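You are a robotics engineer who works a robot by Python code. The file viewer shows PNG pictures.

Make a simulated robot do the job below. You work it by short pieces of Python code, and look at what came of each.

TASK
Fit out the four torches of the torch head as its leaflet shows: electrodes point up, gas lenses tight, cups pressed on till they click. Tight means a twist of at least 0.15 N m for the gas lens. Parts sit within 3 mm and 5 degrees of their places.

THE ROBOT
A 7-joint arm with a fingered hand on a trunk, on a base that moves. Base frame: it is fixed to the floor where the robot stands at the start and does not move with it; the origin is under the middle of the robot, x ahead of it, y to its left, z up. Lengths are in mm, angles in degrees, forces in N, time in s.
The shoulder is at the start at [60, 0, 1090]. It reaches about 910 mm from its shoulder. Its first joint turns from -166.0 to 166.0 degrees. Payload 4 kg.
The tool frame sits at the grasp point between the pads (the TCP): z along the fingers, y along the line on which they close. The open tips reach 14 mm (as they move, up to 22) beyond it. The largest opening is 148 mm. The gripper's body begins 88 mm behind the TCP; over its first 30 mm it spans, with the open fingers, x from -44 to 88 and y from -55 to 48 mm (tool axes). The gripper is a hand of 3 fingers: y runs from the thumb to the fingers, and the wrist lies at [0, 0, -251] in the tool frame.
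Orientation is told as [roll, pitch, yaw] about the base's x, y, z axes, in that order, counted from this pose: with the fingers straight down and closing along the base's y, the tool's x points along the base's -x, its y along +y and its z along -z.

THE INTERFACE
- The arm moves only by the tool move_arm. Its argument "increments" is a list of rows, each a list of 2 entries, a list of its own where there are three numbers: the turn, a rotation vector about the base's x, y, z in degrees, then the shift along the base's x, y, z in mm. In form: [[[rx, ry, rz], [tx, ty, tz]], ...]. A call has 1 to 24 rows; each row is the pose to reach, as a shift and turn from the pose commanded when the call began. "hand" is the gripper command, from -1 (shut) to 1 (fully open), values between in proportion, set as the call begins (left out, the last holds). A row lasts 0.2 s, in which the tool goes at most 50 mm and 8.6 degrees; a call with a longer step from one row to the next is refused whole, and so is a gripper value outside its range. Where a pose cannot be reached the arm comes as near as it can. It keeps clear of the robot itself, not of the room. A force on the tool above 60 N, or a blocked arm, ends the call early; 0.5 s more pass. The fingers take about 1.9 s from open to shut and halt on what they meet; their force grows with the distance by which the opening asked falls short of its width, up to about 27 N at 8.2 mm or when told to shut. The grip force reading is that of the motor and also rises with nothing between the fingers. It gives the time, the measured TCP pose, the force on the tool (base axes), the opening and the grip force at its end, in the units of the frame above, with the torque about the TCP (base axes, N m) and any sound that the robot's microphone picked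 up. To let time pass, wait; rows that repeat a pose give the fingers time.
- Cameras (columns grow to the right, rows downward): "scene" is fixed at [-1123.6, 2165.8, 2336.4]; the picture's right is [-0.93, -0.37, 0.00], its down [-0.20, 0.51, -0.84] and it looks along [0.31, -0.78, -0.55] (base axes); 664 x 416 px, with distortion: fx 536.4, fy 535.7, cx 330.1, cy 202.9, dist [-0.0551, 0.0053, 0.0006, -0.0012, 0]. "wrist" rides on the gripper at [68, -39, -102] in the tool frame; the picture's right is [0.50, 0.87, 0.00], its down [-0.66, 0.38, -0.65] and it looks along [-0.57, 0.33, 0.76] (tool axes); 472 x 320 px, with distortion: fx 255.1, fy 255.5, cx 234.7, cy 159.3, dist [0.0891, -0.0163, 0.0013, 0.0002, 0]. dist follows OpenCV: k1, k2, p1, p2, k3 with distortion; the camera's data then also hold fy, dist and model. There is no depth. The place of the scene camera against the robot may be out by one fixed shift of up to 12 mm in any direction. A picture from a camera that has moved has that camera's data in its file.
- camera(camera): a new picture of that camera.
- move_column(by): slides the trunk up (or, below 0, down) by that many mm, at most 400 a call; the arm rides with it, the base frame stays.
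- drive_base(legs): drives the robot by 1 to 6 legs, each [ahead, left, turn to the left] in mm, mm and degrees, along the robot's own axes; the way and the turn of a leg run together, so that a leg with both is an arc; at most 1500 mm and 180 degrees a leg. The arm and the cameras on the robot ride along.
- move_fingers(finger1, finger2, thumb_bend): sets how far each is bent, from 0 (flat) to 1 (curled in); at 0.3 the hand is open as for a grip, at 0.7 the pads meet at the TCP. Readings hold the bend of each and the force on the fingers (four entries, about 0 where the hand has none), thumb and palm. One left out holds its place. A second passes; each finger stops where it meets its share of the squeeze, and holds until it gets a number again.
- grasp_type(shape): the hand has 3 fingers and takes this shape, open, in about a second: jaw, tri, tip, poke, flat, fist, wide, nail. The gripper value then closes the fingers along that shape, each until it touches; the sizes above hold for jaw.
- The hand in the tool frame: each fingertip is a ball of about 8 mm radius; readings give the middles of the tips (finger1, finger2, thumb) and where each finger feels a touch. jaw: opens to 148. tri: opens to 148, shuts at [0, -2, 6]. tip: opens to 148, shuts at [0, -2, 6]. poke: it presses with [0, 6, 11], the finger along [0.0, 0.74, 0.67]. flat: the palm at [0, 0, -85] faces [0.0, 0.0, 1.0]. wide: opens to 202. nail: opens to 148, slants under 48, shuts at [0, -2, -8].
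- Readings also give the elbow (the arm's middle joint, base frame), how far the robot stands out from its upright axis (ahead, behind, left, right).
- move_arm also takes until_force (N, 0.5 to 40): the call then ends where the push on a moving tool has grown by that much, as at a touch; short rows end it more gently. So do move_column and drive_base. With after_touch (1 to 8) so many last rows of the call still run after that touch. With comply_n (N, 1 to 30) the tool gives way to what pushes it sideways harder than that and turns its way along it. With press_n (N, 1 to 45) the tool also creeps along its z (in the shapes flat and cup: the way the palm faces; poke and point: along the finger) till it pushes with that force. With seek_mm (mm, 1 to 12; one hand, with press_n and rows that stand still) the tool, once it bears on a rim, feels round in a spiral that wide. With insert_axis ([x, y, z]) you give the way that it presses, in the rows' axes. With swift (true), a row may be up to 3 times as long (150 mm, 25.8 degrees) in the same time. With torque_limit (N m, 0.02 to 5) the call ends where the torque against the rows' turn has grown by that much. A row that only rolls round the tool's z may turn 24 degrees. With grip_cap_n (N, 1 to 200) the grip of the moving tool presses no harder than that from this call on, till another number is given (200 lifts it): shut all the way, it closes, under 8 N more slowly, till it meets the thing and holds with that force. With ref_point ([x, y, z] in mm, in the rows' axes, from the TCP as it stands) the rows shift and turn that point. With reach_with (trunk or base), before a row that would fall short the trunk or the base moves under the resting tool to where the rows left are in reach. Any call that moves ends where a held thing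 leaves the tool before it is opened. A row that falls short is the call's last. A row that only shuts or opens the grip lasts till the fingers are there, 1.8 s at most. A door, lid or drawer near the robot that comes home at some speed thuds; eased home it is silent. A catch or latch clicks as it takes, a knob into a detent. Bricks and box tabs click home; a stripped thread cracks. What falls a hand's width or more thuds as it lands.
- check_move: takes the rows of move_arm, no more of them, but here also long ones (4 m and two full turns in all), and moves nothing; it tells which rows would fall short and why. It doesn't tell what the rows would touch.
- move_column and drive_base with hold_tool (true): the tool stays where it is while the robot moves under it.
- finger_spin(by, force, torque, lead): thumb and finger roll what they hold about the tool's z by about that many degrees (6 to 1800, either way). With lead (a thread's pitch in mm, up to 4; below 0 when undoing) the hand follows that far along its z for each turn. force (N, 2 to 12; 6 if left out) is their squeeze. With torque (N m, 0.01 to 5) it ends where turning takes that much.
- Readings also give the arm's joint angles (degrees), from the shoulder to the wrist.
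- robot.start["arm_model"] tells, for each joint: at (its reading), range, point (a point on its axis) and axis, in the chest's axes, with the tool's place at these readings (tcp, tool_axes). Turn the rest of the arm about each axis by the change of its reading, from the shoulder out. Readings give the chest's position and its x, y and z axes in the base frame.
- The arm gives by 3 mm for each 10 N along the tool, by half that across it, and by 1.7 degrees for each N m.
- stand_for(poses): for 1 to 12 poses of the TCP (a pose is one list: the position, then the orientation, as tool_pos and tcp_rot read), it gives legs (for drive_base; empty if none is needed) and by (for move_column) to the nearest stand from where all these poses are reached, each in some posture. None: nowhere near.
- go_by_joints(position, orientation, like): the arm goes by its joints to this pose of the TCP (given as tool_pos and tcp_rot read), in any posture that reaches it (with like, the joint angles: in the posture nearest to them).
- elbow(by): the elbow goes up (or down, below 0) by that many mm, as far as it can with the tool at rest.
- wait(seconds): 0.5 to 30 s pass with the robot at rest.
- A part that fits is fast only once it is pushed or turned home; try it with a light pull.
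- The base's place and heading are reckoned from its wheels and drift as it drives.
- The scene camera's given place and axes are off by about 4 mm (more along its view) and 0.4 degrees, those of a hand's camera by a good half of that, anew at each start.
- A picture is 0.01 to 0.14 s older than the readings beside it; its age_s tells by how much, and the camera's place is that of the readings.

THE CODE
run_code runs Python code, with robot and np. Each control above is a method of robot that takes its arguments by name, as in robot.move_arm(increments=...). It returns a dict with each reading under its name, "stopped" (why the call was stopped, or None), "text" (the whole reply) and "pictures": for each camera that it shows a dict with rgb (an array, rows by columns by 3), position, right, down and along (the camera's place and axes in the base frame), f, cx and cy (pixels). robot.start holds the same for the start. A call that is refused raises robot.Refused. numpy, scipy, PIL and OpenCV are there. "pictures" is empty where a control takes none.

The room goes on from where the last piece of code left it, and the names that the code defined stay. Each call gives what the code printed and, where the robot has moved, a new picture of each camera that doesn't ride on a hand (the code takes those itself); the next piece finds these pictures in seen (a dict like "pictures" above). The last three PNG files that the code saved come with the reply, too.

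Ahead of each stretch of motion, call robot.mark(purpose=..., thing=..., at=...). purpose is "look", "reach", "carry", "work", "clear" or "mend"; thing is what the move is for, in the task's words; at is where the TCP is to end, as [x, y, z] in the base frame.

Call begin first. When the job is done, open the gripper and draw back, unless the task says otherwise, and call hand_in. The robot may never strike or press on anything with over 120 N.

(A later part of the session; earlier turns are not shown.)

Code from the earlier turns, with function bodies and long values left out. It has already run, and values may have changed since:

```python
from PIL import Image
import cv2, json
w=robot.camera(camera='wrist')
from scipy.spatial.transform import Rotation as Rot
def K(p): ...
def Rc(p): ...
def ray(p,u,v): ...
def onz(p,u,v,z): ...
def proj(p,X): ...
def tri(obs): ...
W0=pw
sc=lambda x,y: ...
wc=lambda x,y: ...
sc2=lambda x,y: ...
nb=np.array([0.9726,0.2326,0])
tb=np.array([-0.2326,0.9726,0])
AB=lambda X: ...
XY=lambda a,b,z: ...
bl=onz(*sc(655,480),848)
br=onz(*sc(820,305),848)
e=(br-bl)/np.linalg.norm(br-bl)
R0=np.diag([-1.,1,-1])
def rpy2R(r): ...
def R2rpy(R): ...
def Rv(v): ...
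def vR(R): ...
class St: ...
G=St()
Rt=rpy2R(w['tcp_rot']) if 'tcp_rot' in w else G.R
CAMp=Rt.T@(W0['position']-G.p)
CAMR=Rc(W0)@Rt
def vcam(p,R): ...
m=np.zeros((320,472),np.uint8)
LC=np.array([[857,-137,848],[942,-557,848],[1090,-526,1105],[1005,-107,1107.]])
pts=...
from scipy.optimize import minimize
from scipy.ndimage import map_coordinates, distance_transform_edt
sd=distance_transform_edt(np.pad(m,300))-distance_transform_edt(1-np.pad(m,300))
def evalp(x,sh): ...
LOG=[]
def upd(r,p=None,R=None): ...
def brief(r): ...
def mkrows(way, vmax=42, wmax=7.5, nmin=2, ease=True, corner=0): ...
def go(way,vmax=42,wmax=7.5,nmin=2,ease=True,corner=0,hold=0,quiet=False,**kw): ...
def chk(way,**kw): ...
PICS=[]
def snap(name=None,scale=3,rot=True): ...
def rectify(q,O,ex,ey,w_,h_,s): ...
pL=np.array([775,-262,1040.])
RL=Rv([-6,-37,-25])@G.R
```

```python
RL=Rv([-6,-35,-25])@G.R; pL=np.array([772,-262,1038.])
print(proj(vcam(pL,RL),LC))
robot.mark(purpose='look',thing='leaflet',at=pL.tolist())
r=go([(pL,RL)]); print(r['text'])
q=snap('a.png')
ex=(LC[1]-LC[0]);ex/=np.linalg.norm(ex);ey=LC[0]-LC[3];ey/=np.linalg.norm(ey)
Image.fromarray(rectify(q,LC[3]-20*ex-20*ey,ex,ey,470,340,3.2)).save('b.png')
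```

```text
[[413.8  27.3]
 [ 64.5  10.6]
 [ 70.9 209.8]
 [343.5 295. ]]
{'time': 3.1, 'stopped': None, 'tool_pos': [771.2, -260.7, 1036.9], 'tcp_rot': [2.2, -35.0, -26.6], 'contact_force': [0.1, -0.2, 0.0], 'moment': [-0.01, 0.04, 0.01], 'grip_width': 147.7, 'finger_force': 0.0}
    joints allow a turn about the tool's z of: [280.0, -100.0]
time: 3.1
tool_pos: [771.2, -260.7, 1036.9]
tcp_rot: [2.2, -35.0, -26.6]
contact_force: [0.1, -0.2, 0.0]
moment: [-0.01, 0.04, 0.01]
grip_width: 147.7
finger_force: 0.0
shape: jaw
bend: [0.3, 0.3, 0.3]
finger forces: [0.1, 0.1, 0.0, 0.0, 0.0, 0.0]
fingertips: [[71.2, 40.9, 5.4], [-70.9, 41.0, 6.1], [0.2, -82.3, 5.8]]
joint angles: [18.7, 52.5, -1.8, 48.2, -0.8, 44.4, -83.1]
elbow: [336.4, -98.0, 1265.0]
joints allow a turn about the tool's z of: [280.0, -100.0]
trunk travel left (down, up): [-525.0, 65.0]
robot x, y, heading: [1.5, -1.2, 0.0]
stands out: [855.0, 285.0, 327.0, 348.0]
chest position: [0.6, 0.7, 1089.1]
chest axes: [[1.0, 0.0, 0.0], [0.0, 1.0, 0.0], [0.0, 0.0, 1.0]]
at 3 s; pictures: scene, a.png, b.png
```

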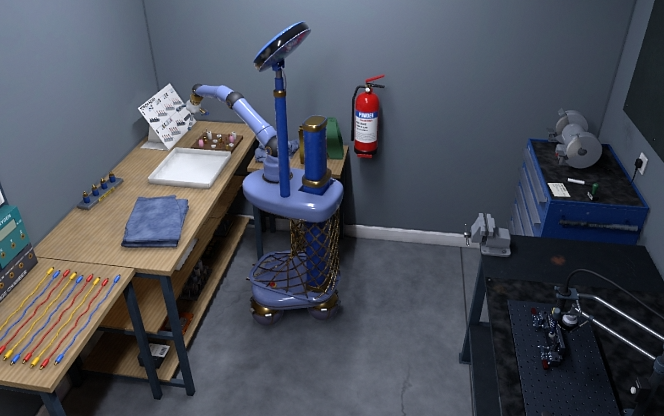

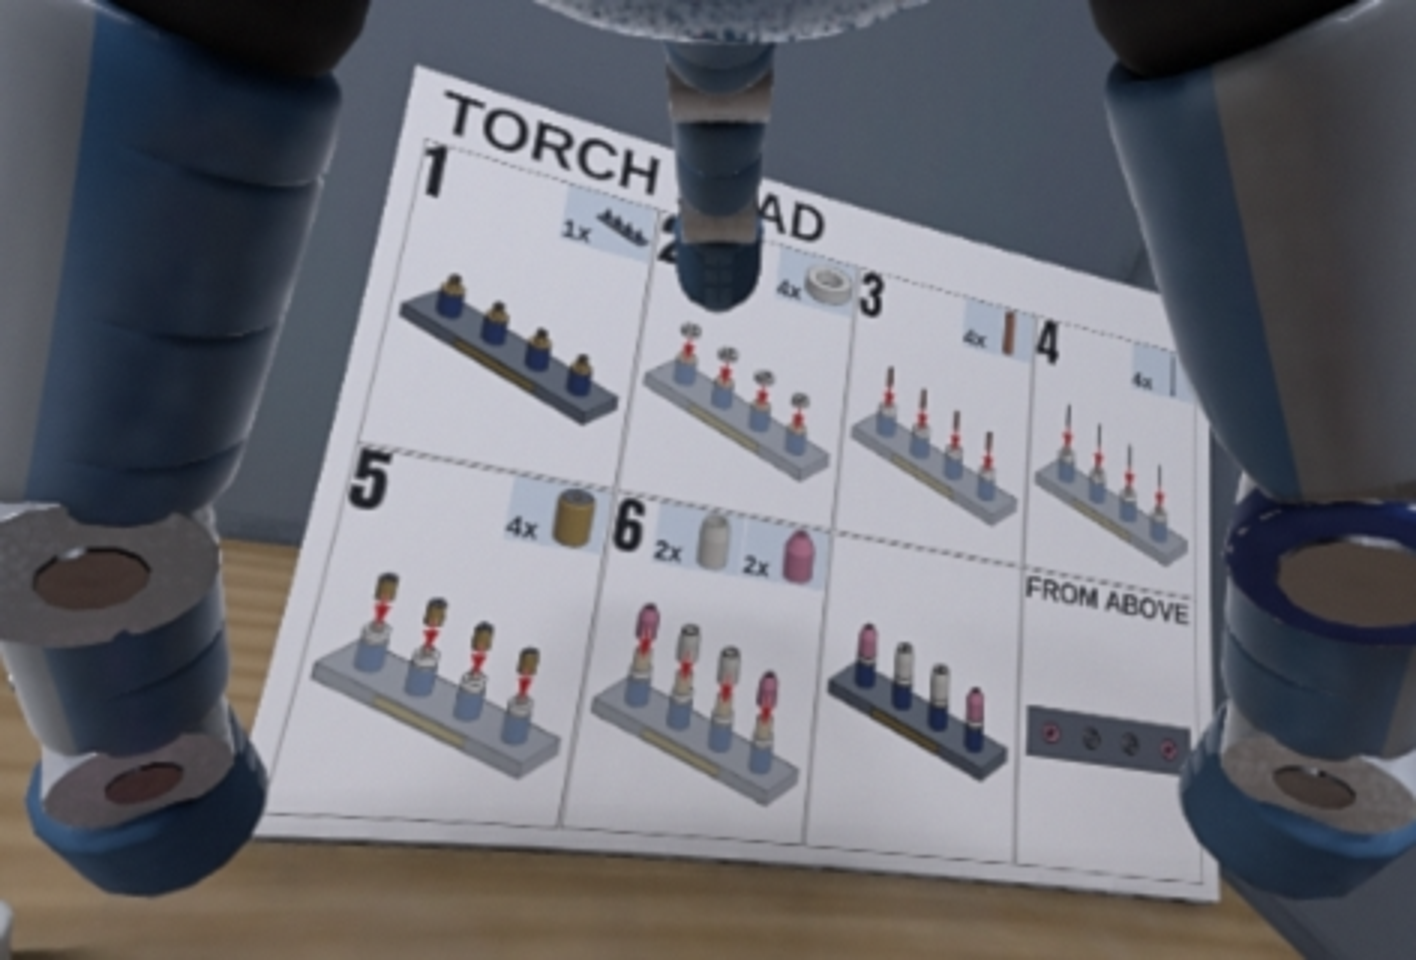

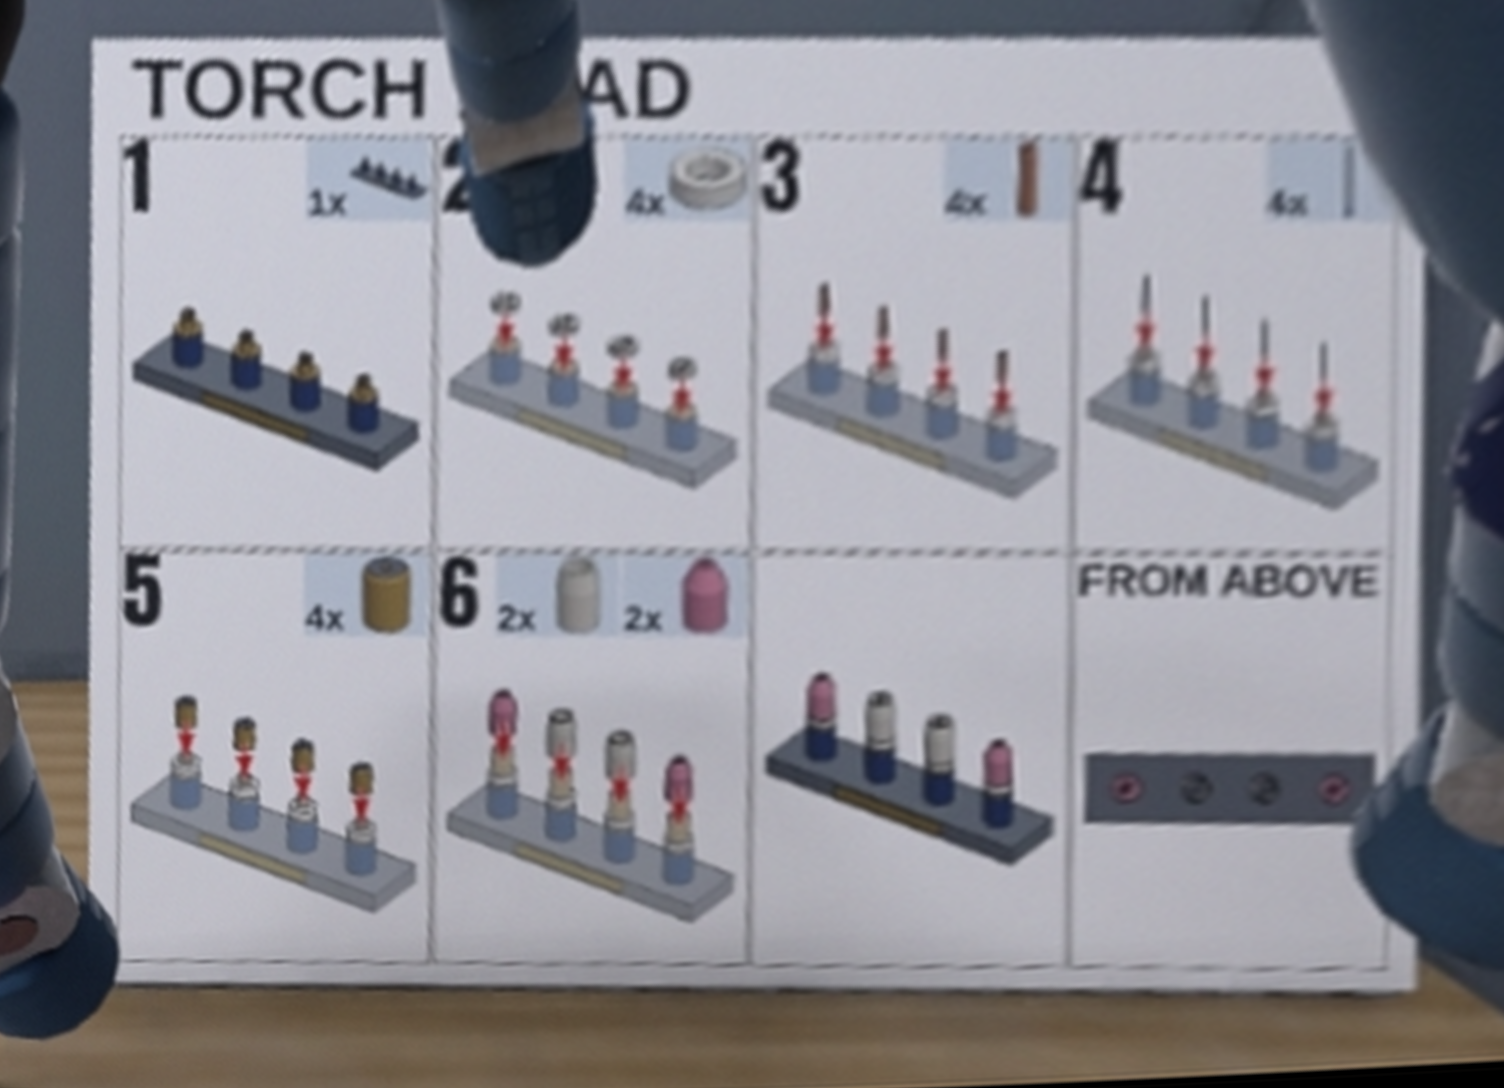

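```python
LEAF=q
tgt=XY(85,195,0)
print(tgt)
robot.mark(purpose='reach',thing='torch head',at=XY(928,193,878).round().tolist())
r=robot.drive_base(legs=[[float(tgt[0]),float(tgt[1]),0]]); upd(r); print(r['text'])
q=snap('a.png')
```

```text
[ 37.3 209.4   0. ]
time: 5.0
tool_pos: [807.9, -61.3, 1036.1]
tcp_rot: [2.2, -35.2, -27.0]
contact_force: [-0.3, -0.2, 0.1]
moment: [-0.02, -0.01, 0.03]
grip_width: 147.7
finger_force: 0.1
shape: jaw
bend: [0.3, 0.3, 0.3]
finger forces: [0.0, 0.0, 0.1, 0.1, 0.0, 0.1]
fingertips: [[71.2, 40.9, 5.4], [-70.9, 41.0, 6.1], [0.2, -82.3, 5.8]]
joint angles: [18.7, 52.3, -1.8, 48.6, -0.8, 43.9, -83.1]
elbow: [370.8, 109.1, 1268.2]
trunk travel left (down, up): [-525.0, 65.0]
robot x, y, heading: [39.9, 206.9, -0.5]
stands out: [855.0, 321.0, 328.0, 348.0]
chest position: [39.2, 204.7, 1089.5]
chest axes: [[1.0, -0.0087, 0.0], [0.0087, 1.0, -0.0002], [0.0, 0.0002, 1.0]]
at 5 s; pictures: scene, a.png
```

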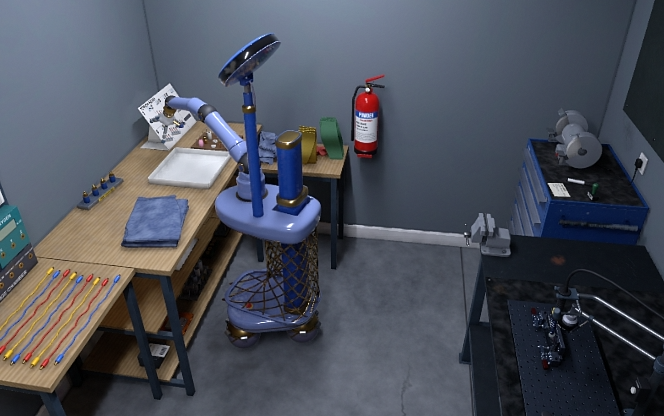

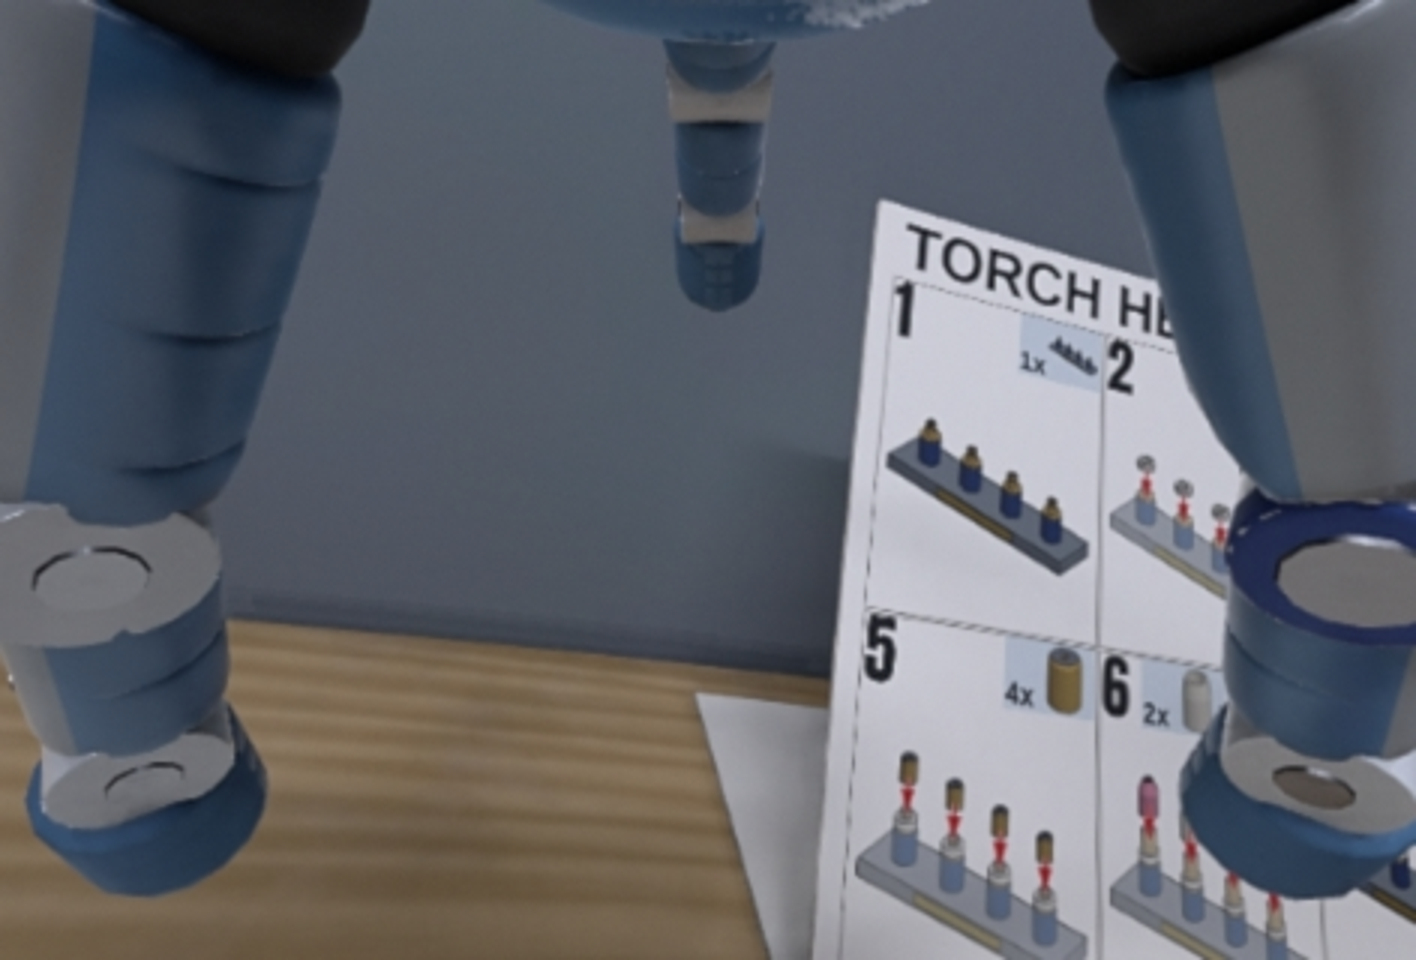

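```python
def Rtilt(az,th):
    u=np.array([np.cos(np.radians(az)),np.sin(np.radians(az)),0]);Z=np.array([0,0,1.]);t=np.radians(th)
    y=np.cos(t)*u+np.sin(t)*Z;z=np.sin(t)*u-np.cos(t)*Z
    return np.column_stack([np.cross(y,z),y,z])
Rh=Rtilt(5,35)
Hc=np.array([893,409,888.])
pg=Hc-33.2*Rh[:,1]-11*Rh[:,2]
pre=pg-110*Rh[:,2]
print(pg,pre,R2rpy(Rh),vcam(pre,Rh)['position'])
print(proj(vcam(pre,Rh),[[901,300,923],[896,373,922],[890,445,922],[884,515,923]]))
chk([(pre,Rh),(pg,Rh)])
r=go([(pre,Rh)]); print(r['joint angles'])
q=snap('a.png')
```

```text
[859.6 406.1 878. ] [796.8 400.6 968.1] [ 35.   0. -85.] [ 699.4  462.7 1029.4]
[[225.4 182.8]
 [263.5 134.4]
 [317.7  66.6]
 [405.2 -40.6]]
every row is in reach
fingertips at the last pose, as now bent (base frame): [[891.0, 480.0, 898.0], [903.0, 339.0, 898.0], [797.0, 401.0, 827.0]]
{'time': 7.9, 'stopped': None, 'tool_pos': [796.5, 397.9, 969.6], 'tcp_rot': [34.8, -0.3, -85.0], 'contact_force': [0.2, 0.2, 0.4], 'moment': [-0.01, 0.01, 0.0], 'grip_width': 147.7, 'finger_force': 0.0}
    joints allow a turn about the tool's z of: [190.0, -220.0]
[-29.1, 50.1, -19.2, 67.2, 11.1, 30.5, 7.6]
at 8 s; pictures: scene, a.png
```

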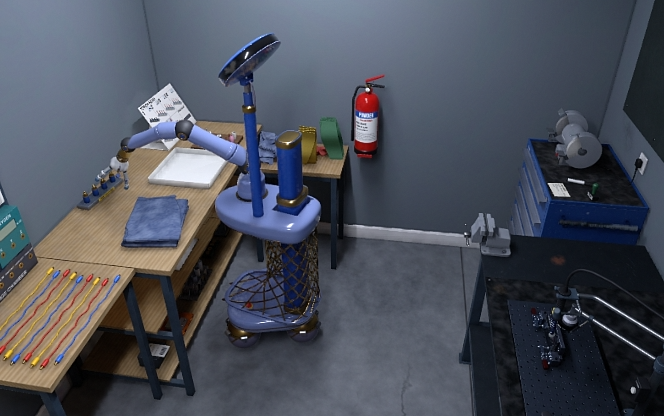

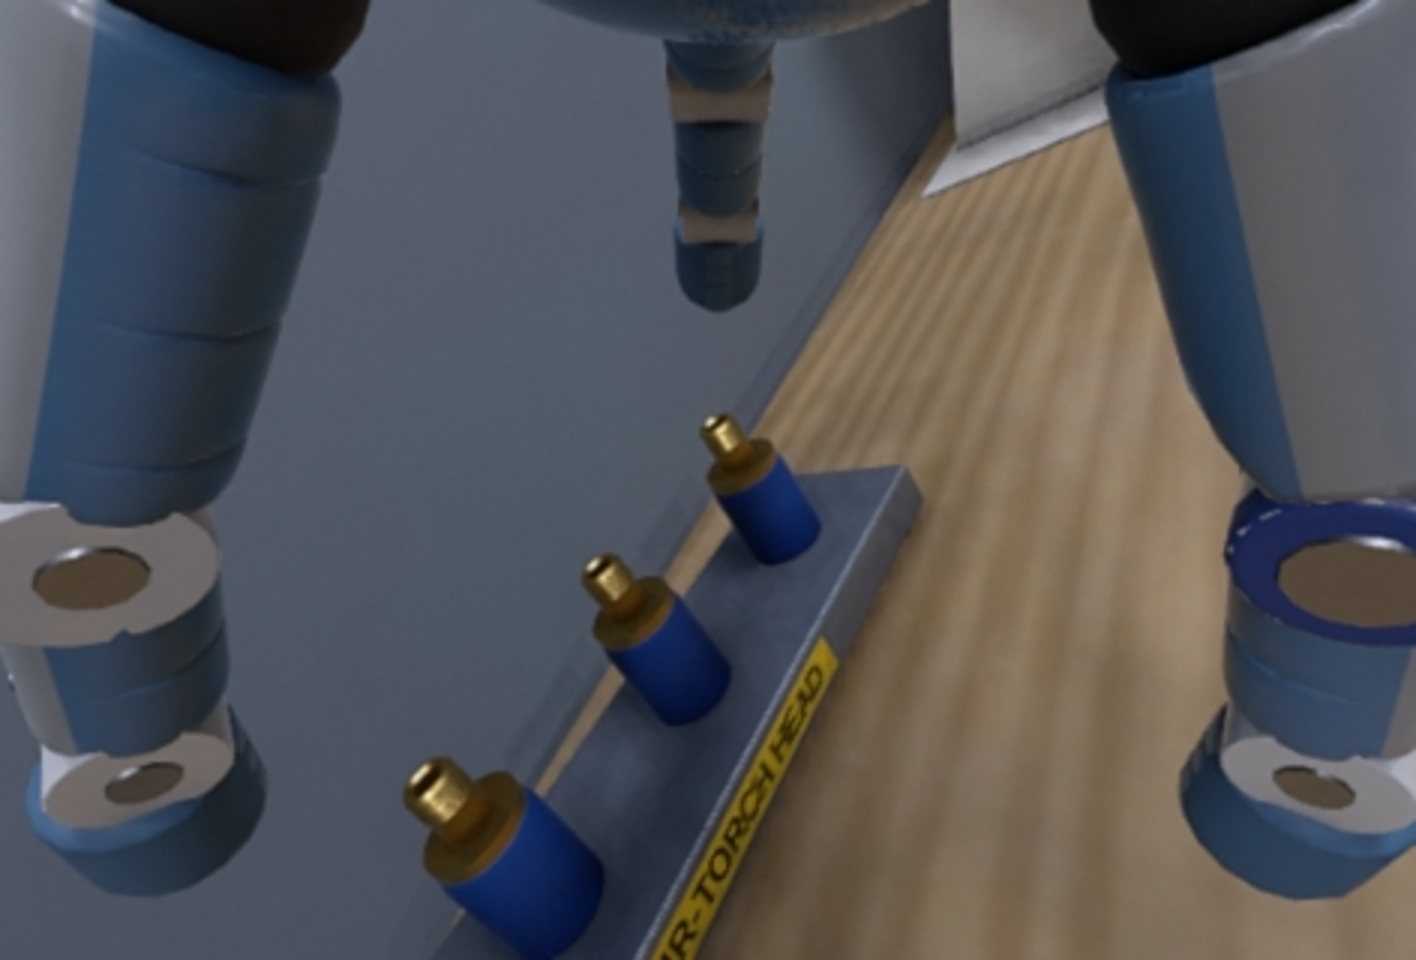

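```python
def rc(q,x,y,s=3,x0=0,y0=0): return (q,471-(x0+(x+.5)/s-.5),319-(y0+(y+.5)/s-.5))
QH=q
T=[]
for a,b in [((713,423),(1072,222)),((598,566),(845,178)),((425,778),(625,124))]:
    X,e=tri([rc(q,*a),rc(W0,*b,12,90,0)]);T.append(X);print(X,e)
print('corner top',*tri([rc(q,904,466),rc(W0,1178,540,12,90,0)]),'bottom',*tri([rc(q,922,497),rc(W0,1178,598,12,90,0)]))
print('label',*tri([rc(q,823,638),rc(W0,920,500,12,90,0)]))
def zoom(q,cx,cy,hw,hh,s,name=None,marks=None,curves=None):
    # rotated (upright) crop about raw pixel cx,cy
    x0=int(round(471-cx-hw));y0=int(round(319-cy-hh))
    im=Image.fromarray(q['rgb']).rotate(180).crop((x0,y0,x0+2*hw,y0+2*hh)).resize((2*hw*s,2*hh*s),Image.BICUBIC)
    a=np.array(im); f=lambda uv:np.c_[(471-uv[:,0]-x0+.5)*s-.5,(319-uv[:,1]-y0+.5)*s-.5]
    for c in (curves or []):
        cv2.polylines(a,[(f(proj(q,c))*16).astype(np.int32)],False,(0,255,0),1,cv2.LINE_AA,4)
    for m_ in (marks or []):
        u=f(proj(q,m_))[0]; cv2.drawMarker(a,(int(u[0]),int(u[1])),(255,0,0),cv2.MARKER_CROSS,10,1)
    if name: Image.fromarray(a).save(name)
    return a,x0,y0
def circ(c,r,n=48):
    t=np.linspace(0,2*np.pi,n+1); return np.array(c)+r*np.c_[np.cos(t),np.sin(t),0*t]
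cs=[]
for X in T:
    cs+=[circ(X,5),circ(X-[0,0,20],13),circ(X-[0,0,55],13)]
print(zoom(q,250,95,105,95,6,'a.png',curves=cs)[1:])
```

```text
[909.2 303.4 926.1] [0.6, 0.6]
[902.9 375.4 924.7] [0.2, 0.2]
[897.9 449.  924.1] [0.1, 0.1]
corner top [878.4 257.6 866.5] [1.3, 1.3] bottom [876.2 259.  851.3] [1.4, 1.4]
label [870.1 341.3 860.4] [0.6, 0.6]
(116, 129)
at 8 s; pictures: a.png
```

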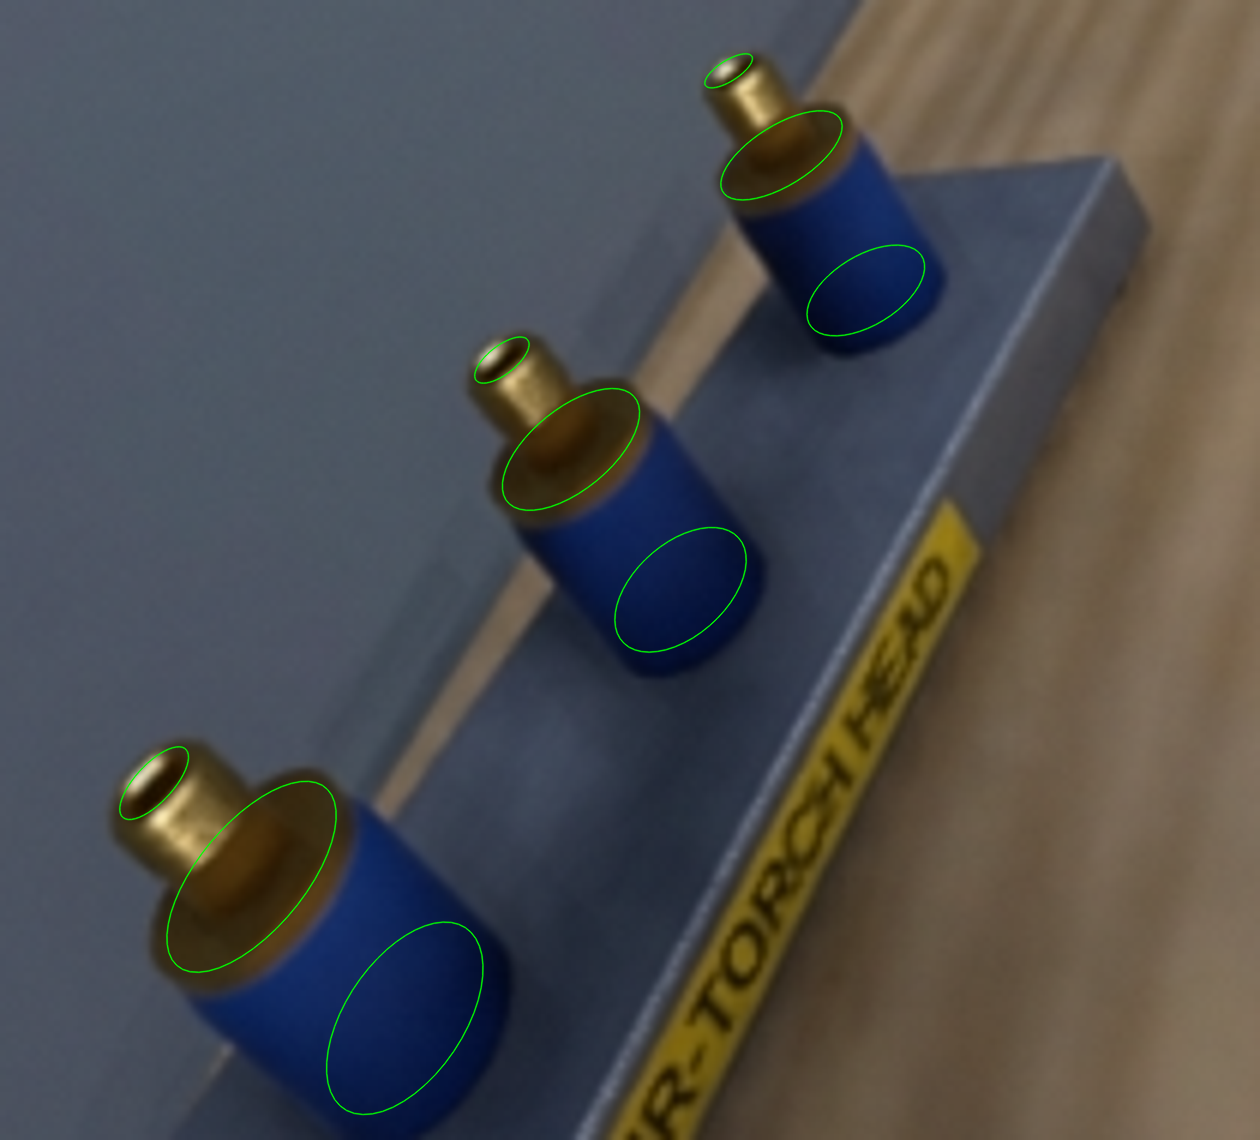

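```python
r=robot.move_fingers(thumb_bend=0.78); upd(r,G.p,G.R); print(r['fingertips'],r['bend'])
Rh=Rtilt(4.5,35)
u=np.array([np.cos(np.radians(4.5)),np.sin(np.radians(4.5)),0])
Hc=np.array([900.4,412.2,891.])+2.5*u
pg=Hc-34.4*Rh[:,1]-10.5*Rh[:,2]
print(pg,[pg+Rh@np.array(t) for t in r['fingertips']])
chk([(pg,Rh)])
```

```text
[[71.2, 40.9, 5.4], [-70.9, 41.0, 6.1], [0.3, -1.1, 2.5]] [0.3, 0.3, 0.76]
[868.8 409.7 879.9] [array([899.7, 483.6, 898.9]), array([911.3, 341.9, 898.4]), array([869.3, 410.1, 877.2])]
every row is in reach
fingertips at the last pose, as now bent (base frame): [[901.0, 483.0, 899.0], [912.0, 342.0, 899.0], [870.0, 410.0, 878.0]]
at 9 s; pictures: scene
```

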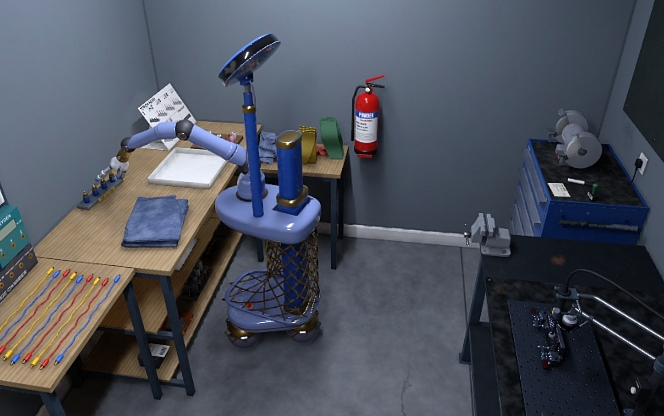

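```python
go([(pg-30*Rh[:,2],Rh)])
q=snap('a.png')
for X,a in zip(T,range(3)): print((471.5-proj(q,X)[0,0])*3,(319.5-proj(q,X)[0,1])*3)
print(G.last['fingertips'])
```

```text
{'time': 10.4, 'stopped': None, 'tool_pos': [853.9, 406.6, 904.5], 'tcp_rot': [35.0, -0.3, -85.4], 'contact_force': [-0.3, -0.7, -0.2], 'moment': [0.03, 0.04, 0.02], 'grip_width': 64.5, 'finger_force': 0.1}
    joints allow a turn about the tool's z of: [180.0, -200.0]
747.410564502143 209.12091823717793
600.2596110892223 362.20345062584033
344.1557584484136 610.927975406888
[[71.2, 40.9, 5.4], [-70.9, 41.0, 6.1], [0.4, 6.1, -3.5]]
at 10 s; pictures: scene, a.png
```

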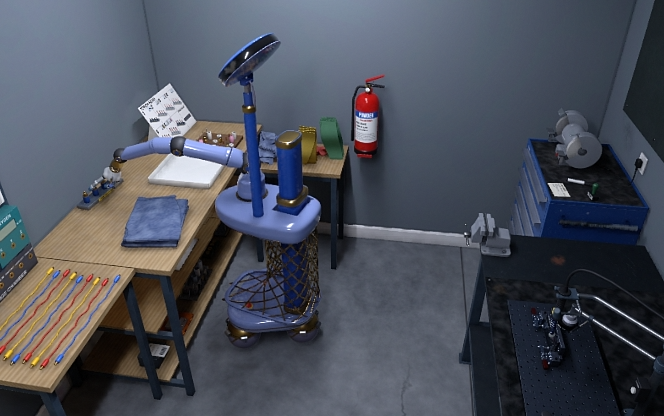

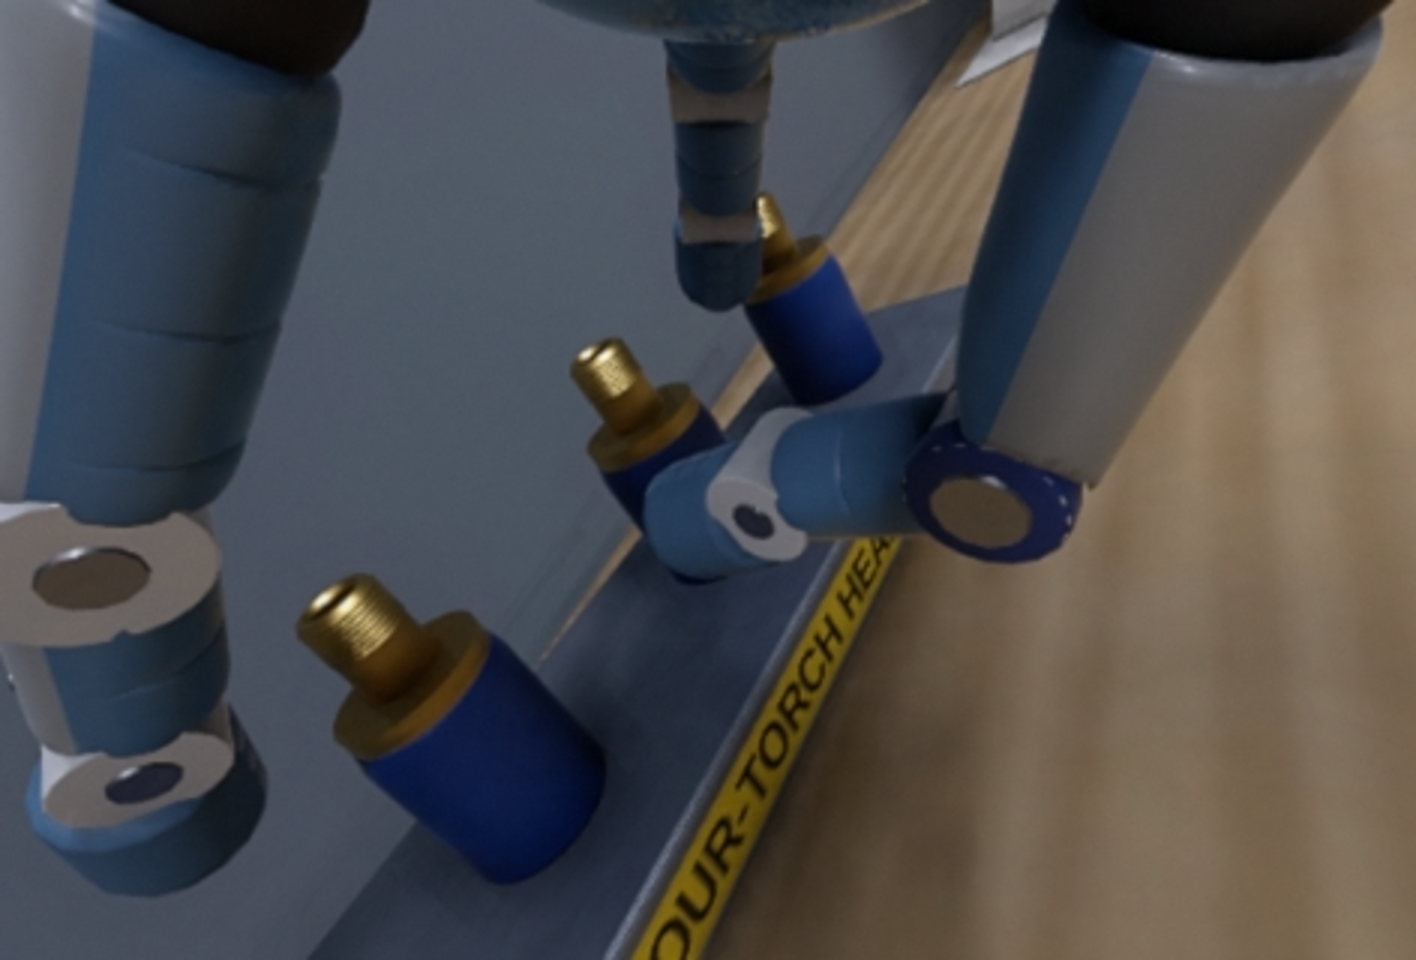

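```python
QH2=q
for a,b in [((598,566),(600,352)),((425,778),(331,602))]:
    print(*tri([rc(QH,*a),rc(QH2,*b)]))
def toolpt(q,uv,axis,val):
    o,d=ray(*uv); o=q['tR'].T@(o-q['tp']); d=q['tR'].T@d; return o+d*(val-o[axis])/d[axis]
for px,x in [((980,512),11),((990,560),8),((753,520),8),((700,582),0)]:
    t=toolpt(q,rc(q,*px),0,x); print(t,pg+Rh@t)
print(q['tR'].T@(q['position']-q['tp']), QH['tR'].T@(QH['position']-QH['tp']),LEAF['tR'].T@(LEAF['position']-LEAF['tp']))
print(vR((Rc(q)@q['tR']).T@CAMR),vR((Rc(QH)@QH['tR']).T@CAMR),vR((Rc(LEAF)@LEAF['tR']).T@CAMR))
```

```text
[896.8 377.9 928.1] [0.1, 0.1]
[889.2 450.  929. ] [0.5, 0.5]
[ 11.  -38.2 -41. ] [813.3 416.4 891.5]
[  8.  -41.1 -30.7] [817.  413.7 881.4]
[  8.  -11.1 -18.8] [848.4 416.1 888.9]
[ 0.   2.8 18.1] [881.4 410.7 866.6]
[  68.   -38.8 -104. ] [  69.4  -38.6 -102.5] [  68.4  -38.8 -102.4]
[-0.1  0.2  0.1] [-0.1 -0.   0.1] [-0.2  0.  -0.1]
at 10 s; pictures: none, as the robot has not moved
```

```python
Hc=np.array([898.4,413.0,892.])
pg=Hc-34.4*Rh[:,1]-10.5*Rh[:,2]
r=go([(pg,Rh)],vmax=10,until_force=4)
q=snap('a.png')
```

```text
{'time': 12.2, 'stopped': None, 'tool_pos': [865.1, 408.8, 881.3], 'tcp_rot': [35.1, -0.1, -85.5], 'contact_force': [0.7, -0.8, 0.0], 'moment': [0.0, 0.02, -0.03], 'grip_width': 64.4, 'finger_force': 0.1}
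    joints allow a turn about the tool's z of: [170.0, -200.0]
at 12 s; pictures: scene, a.png
```

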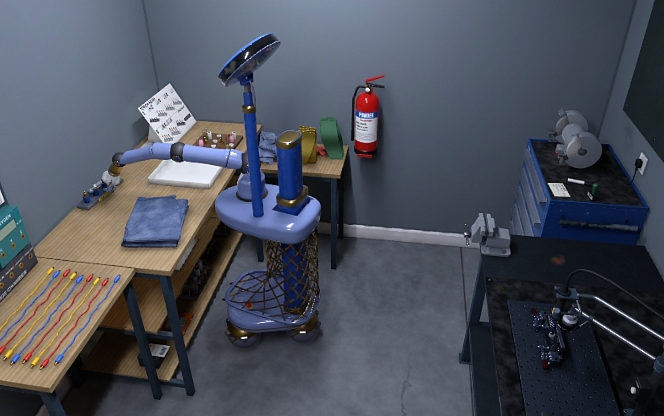

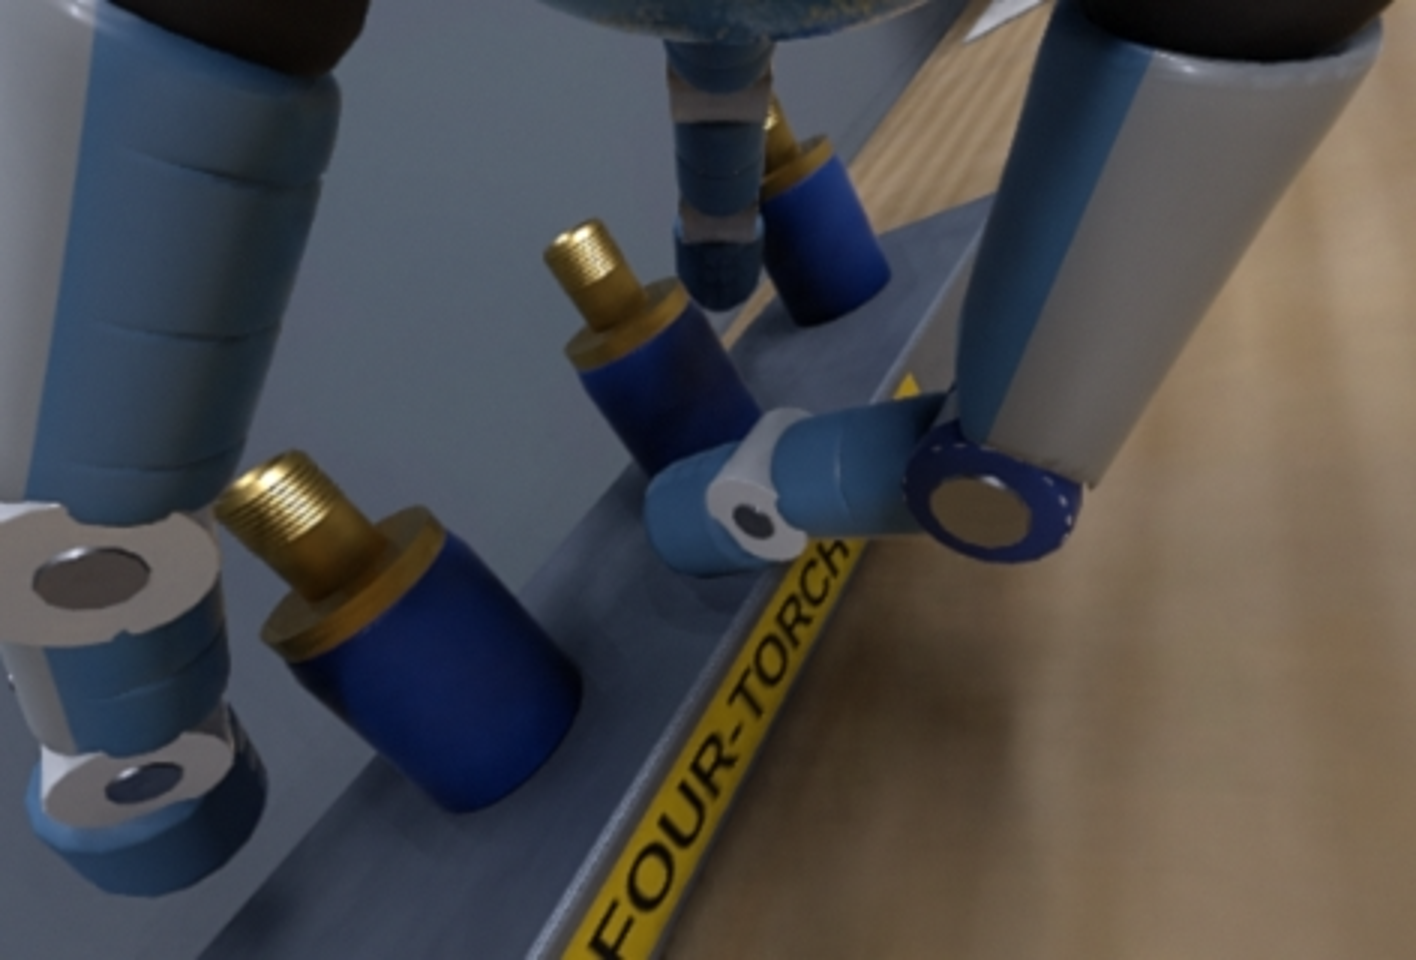

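```python
QH3=q
for a,b,c,d in [((598,566),(600,352),(570,234),(845,178)),((425,778),(331,602),(255,476),(625,124))]:
    print(*tri([rc(QH,*a),rc(QH2,*b),rc(QH3,*c)]),*tri([rc(QH,*a),rc(QH2,*b),rc(QH3,*c),rc(W0,*d,12,90,0)]))
print([G.mp+G.mR@np.array(t) for t in ([59.5,34.4,10.5],[-59.5,34.4,10.5])])
# tip projections
for t in G.last['fingertips']:
    uv=proj(q,G.mp+G.mR@np.array(t))[0]; print((471.5-uv[0])*3,(319.5-uv[1])*3)
```

```text
[898.2 377.3 927.5] [0.1, 0.4, 0.3] [901.9 374.9 926. ] [1.0, 0.7, 0.9, 1.1]
[892.  449.8 927.7] [0.6, 0.7, 0.3] [897.3 449.  925.6] [1.2, 1.2, 1.1, 1.3]
[array([894.5, 470.8, 892.4]), array([903.8, 352.2, 892.6])]
184.16747349035552 789.3147525988787
711.8676747653769 271.1167765724414
680.1111463968584 495.29406982463104
at 12 s; pictures: none, as the robot has not moved
```

```python
r=robot.move_fingers(finger1=0.48,finger2=0.48); upd(r,G.p,G.R); print(r['text'])
q=snap('a.png')
```

```text
time: 13.4
tool_pos: [865.9, 410.2, 881.1]
tcp_rot: [35.2, -0.1, -85.4]
contact_force: [4.3, 0.9, 0.2]
mean force: [1.47, 0.92, 0.42]
moment: [0.07, 0.08, 0.01]
grip_width: 49.2
finger_force: 5.0
shape: fingers
bend: [0.39, 0.4, 0.79]
finger forces: [6.1, 4.0, 0.0, 0.0, 0.1, 0.1]
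fingertips: [[56.9, 32.1, 8.2], [-55.4, 31.1, 8.3], [0.4, 6.1, -3.5]]
touch: [[52.7, 31.1, 6.0], [-49.0, 29.2, 7.0], -]
joint angles: [-23.1, 74.2, -18.5, 34.4, 11.8, 38.3, 11.2]
elbow: [409.2, 320.0, 1149.0]
trunk travel left (down, up): [-525.0, 65.0]
robot x, y, heading: [39.9, 206.4, -0.5]
stands out: [873.0, 321.0, 328.0, 315.0]
chest position: [39.5, 206.0, 1090.0]
chest axes: [[1.0, -0.0086, -0.0005], [0.0086, 1.0, -0.0003], [0.0005, 0.0003, 1.0]]
at 13 s; pictures: scene, a.png
```

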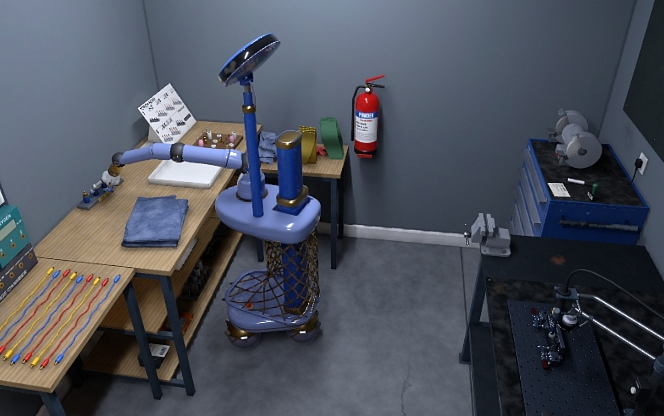

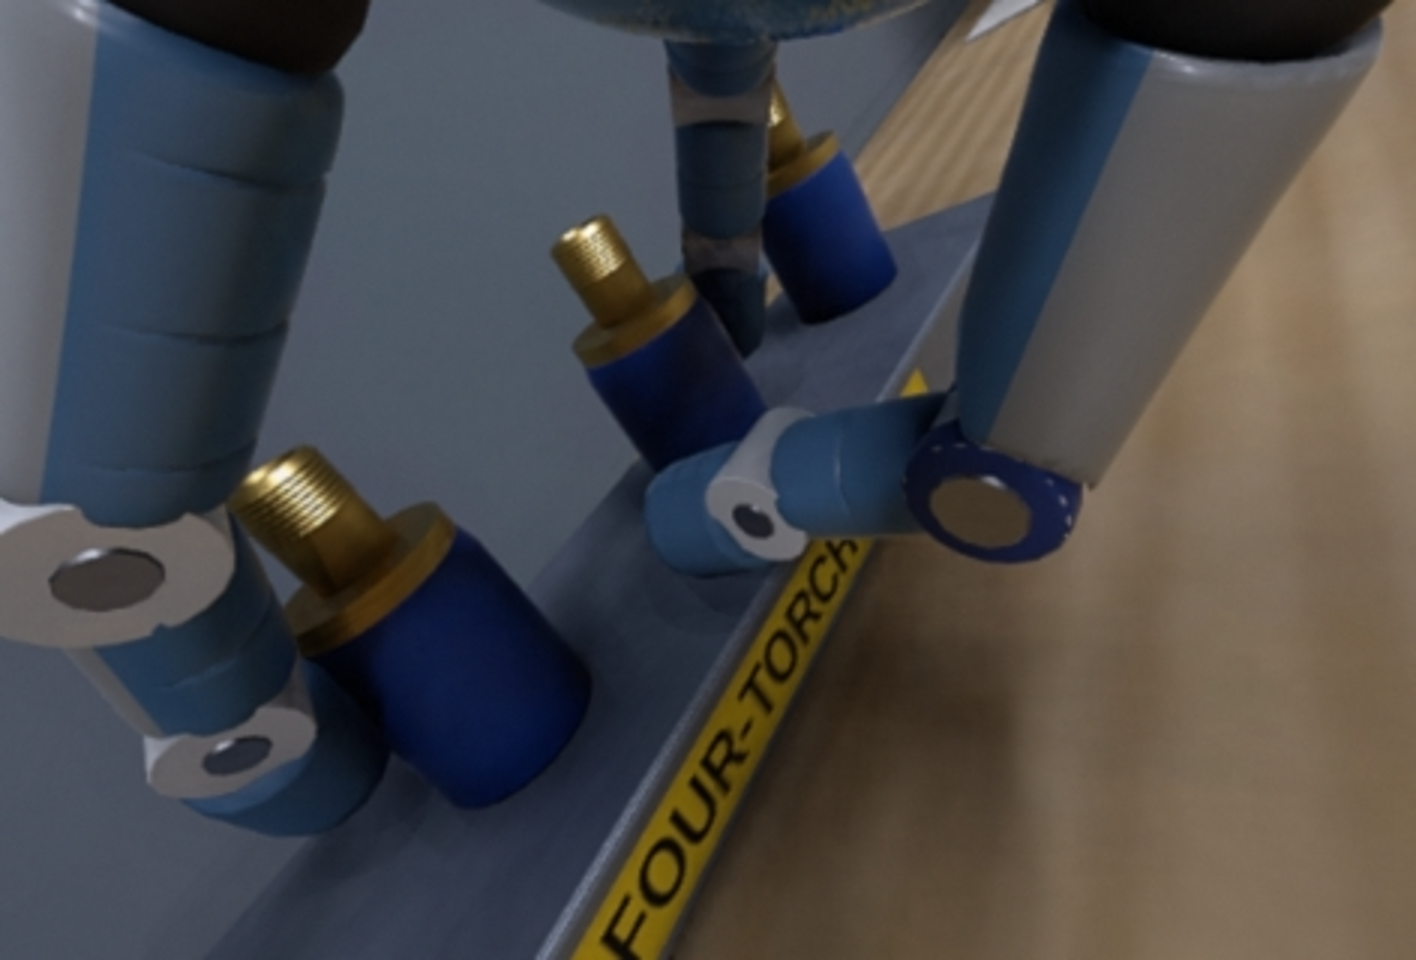

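```python
r=robot.wait(seconds=0.5); upd(r,G.p,G.R); print(r['text'])
```

```text
time: 13.9
tool_pos: [866.2, 409.5, 881.6]
tcp_rot: [35.2, 0.0, -85.4]
contact_force: [5.3, 0.6, -0.4]
mean force: [5.19, 0.99, 0.2]
moment: [0.08, 0.02, 0.03]
grip_width: 49.8
finger_force: 6.4
shape: fingers
bend: [0.38, 0.41, 0.79]
finger forces: [6.9, 6.2, 0.1, 0.0, 0.0, 0.1]
fingertips: [[58.3, 32.2, 7.9], [-54.5, 30.9, 8.5], [0.4, 6.1, -3.5]]
touch: [[53.9, 31.4, 5.2], [-48.4, 29.7, 7.2], -]
joint angles: [-23.0, 74.3, -18.4, 34.3, 11.9, 38.3, 11.1]
elbow: [413.2, 321.9, 1148.3]
trunk travel left (down, up): [-525.0, 65.0]
robot x, y, heading: [40.7, 205.1, -0.3]
stands out: [873.0, 321.0, 328.0, 315.0]
chest position: [39.6, 205.8, 1090.0]
chest axes: [[1.0, -0.0089, -0.0006], [0.0089, 1.0, -0.0002], [0.0006, 0.0002, 1.0]]
at 14 s; pictures: scene
```

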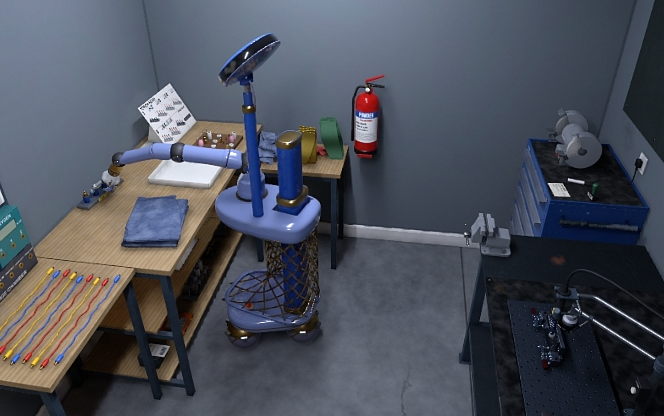

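```python
r=robot.move_fingers(finger1=0.7,finger2=0.7); upd(r,G.p,G.R); print({k:r[k] for k in ['finger forces','fingertips','touch','contact_force','bend']})
robot.mark(purpose='carry',thing='torch head',at=XY(540,-130,882).round().tolist())
r=go([(G.p+[-2,0,9],G.R)],vmax=3,hold=2); print({k:r.get(k) for k in ['finger forces','fingertips','touch','contact_force','bend']})
q=snap('a.png')
```

```text
{'finger forces': [8.1, 6.7, 0.0, 0.0, 0.0, 0.1], 'fingertips': [[58.7, 32.2, 6.7], [-51.9, 26.6, 8.9], [0.4, 6.1, -3.5]], 'touch': [[54.1, 31.4, 5.0], [-47.7, 29.1, 8.1], None], 'contact_force': [5.1, 0.9, 0.3], 'bend': [0.38, 0.42, 0.79]}
{'time': 16.2, 'stopped': None, 'tool_pos': [863.6, 409.9, 886.0], 'tcp_rot': [34.7, -0.2, -85.7], 'contact_force': [4.6, 0.1, -5.4], 'moment': [-0.06, 0.16, -0.19], 'grip_width': 49.4, 'finger_force': 7.0}
    mean force: [3.63, 0.6, -4.43]
    touch: [[54.1, 32.0, 6.1], [-47.1, 26.8, 7.7], -]
    joints allow a turn about the tool's z of: [170.0, -200.0]
{'finger forces': [7.9, 6.8, 0.1, 0.1, 0.0, 0.0], 'fingertips': [[59.0, 30.1, 7.6], [-53.5, 25.8, 7.9], [0.4, 6.1, -3.5]], 'touch': [[54.1, 32.0, 6.1], [-47.1, 26.8, 7.7], None], 'contact_force': [4.6, 0.1, -5.4], 'bend': [0.39, 0.42, 0.79]}
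at 16 s; pictures: scene, a.png
```

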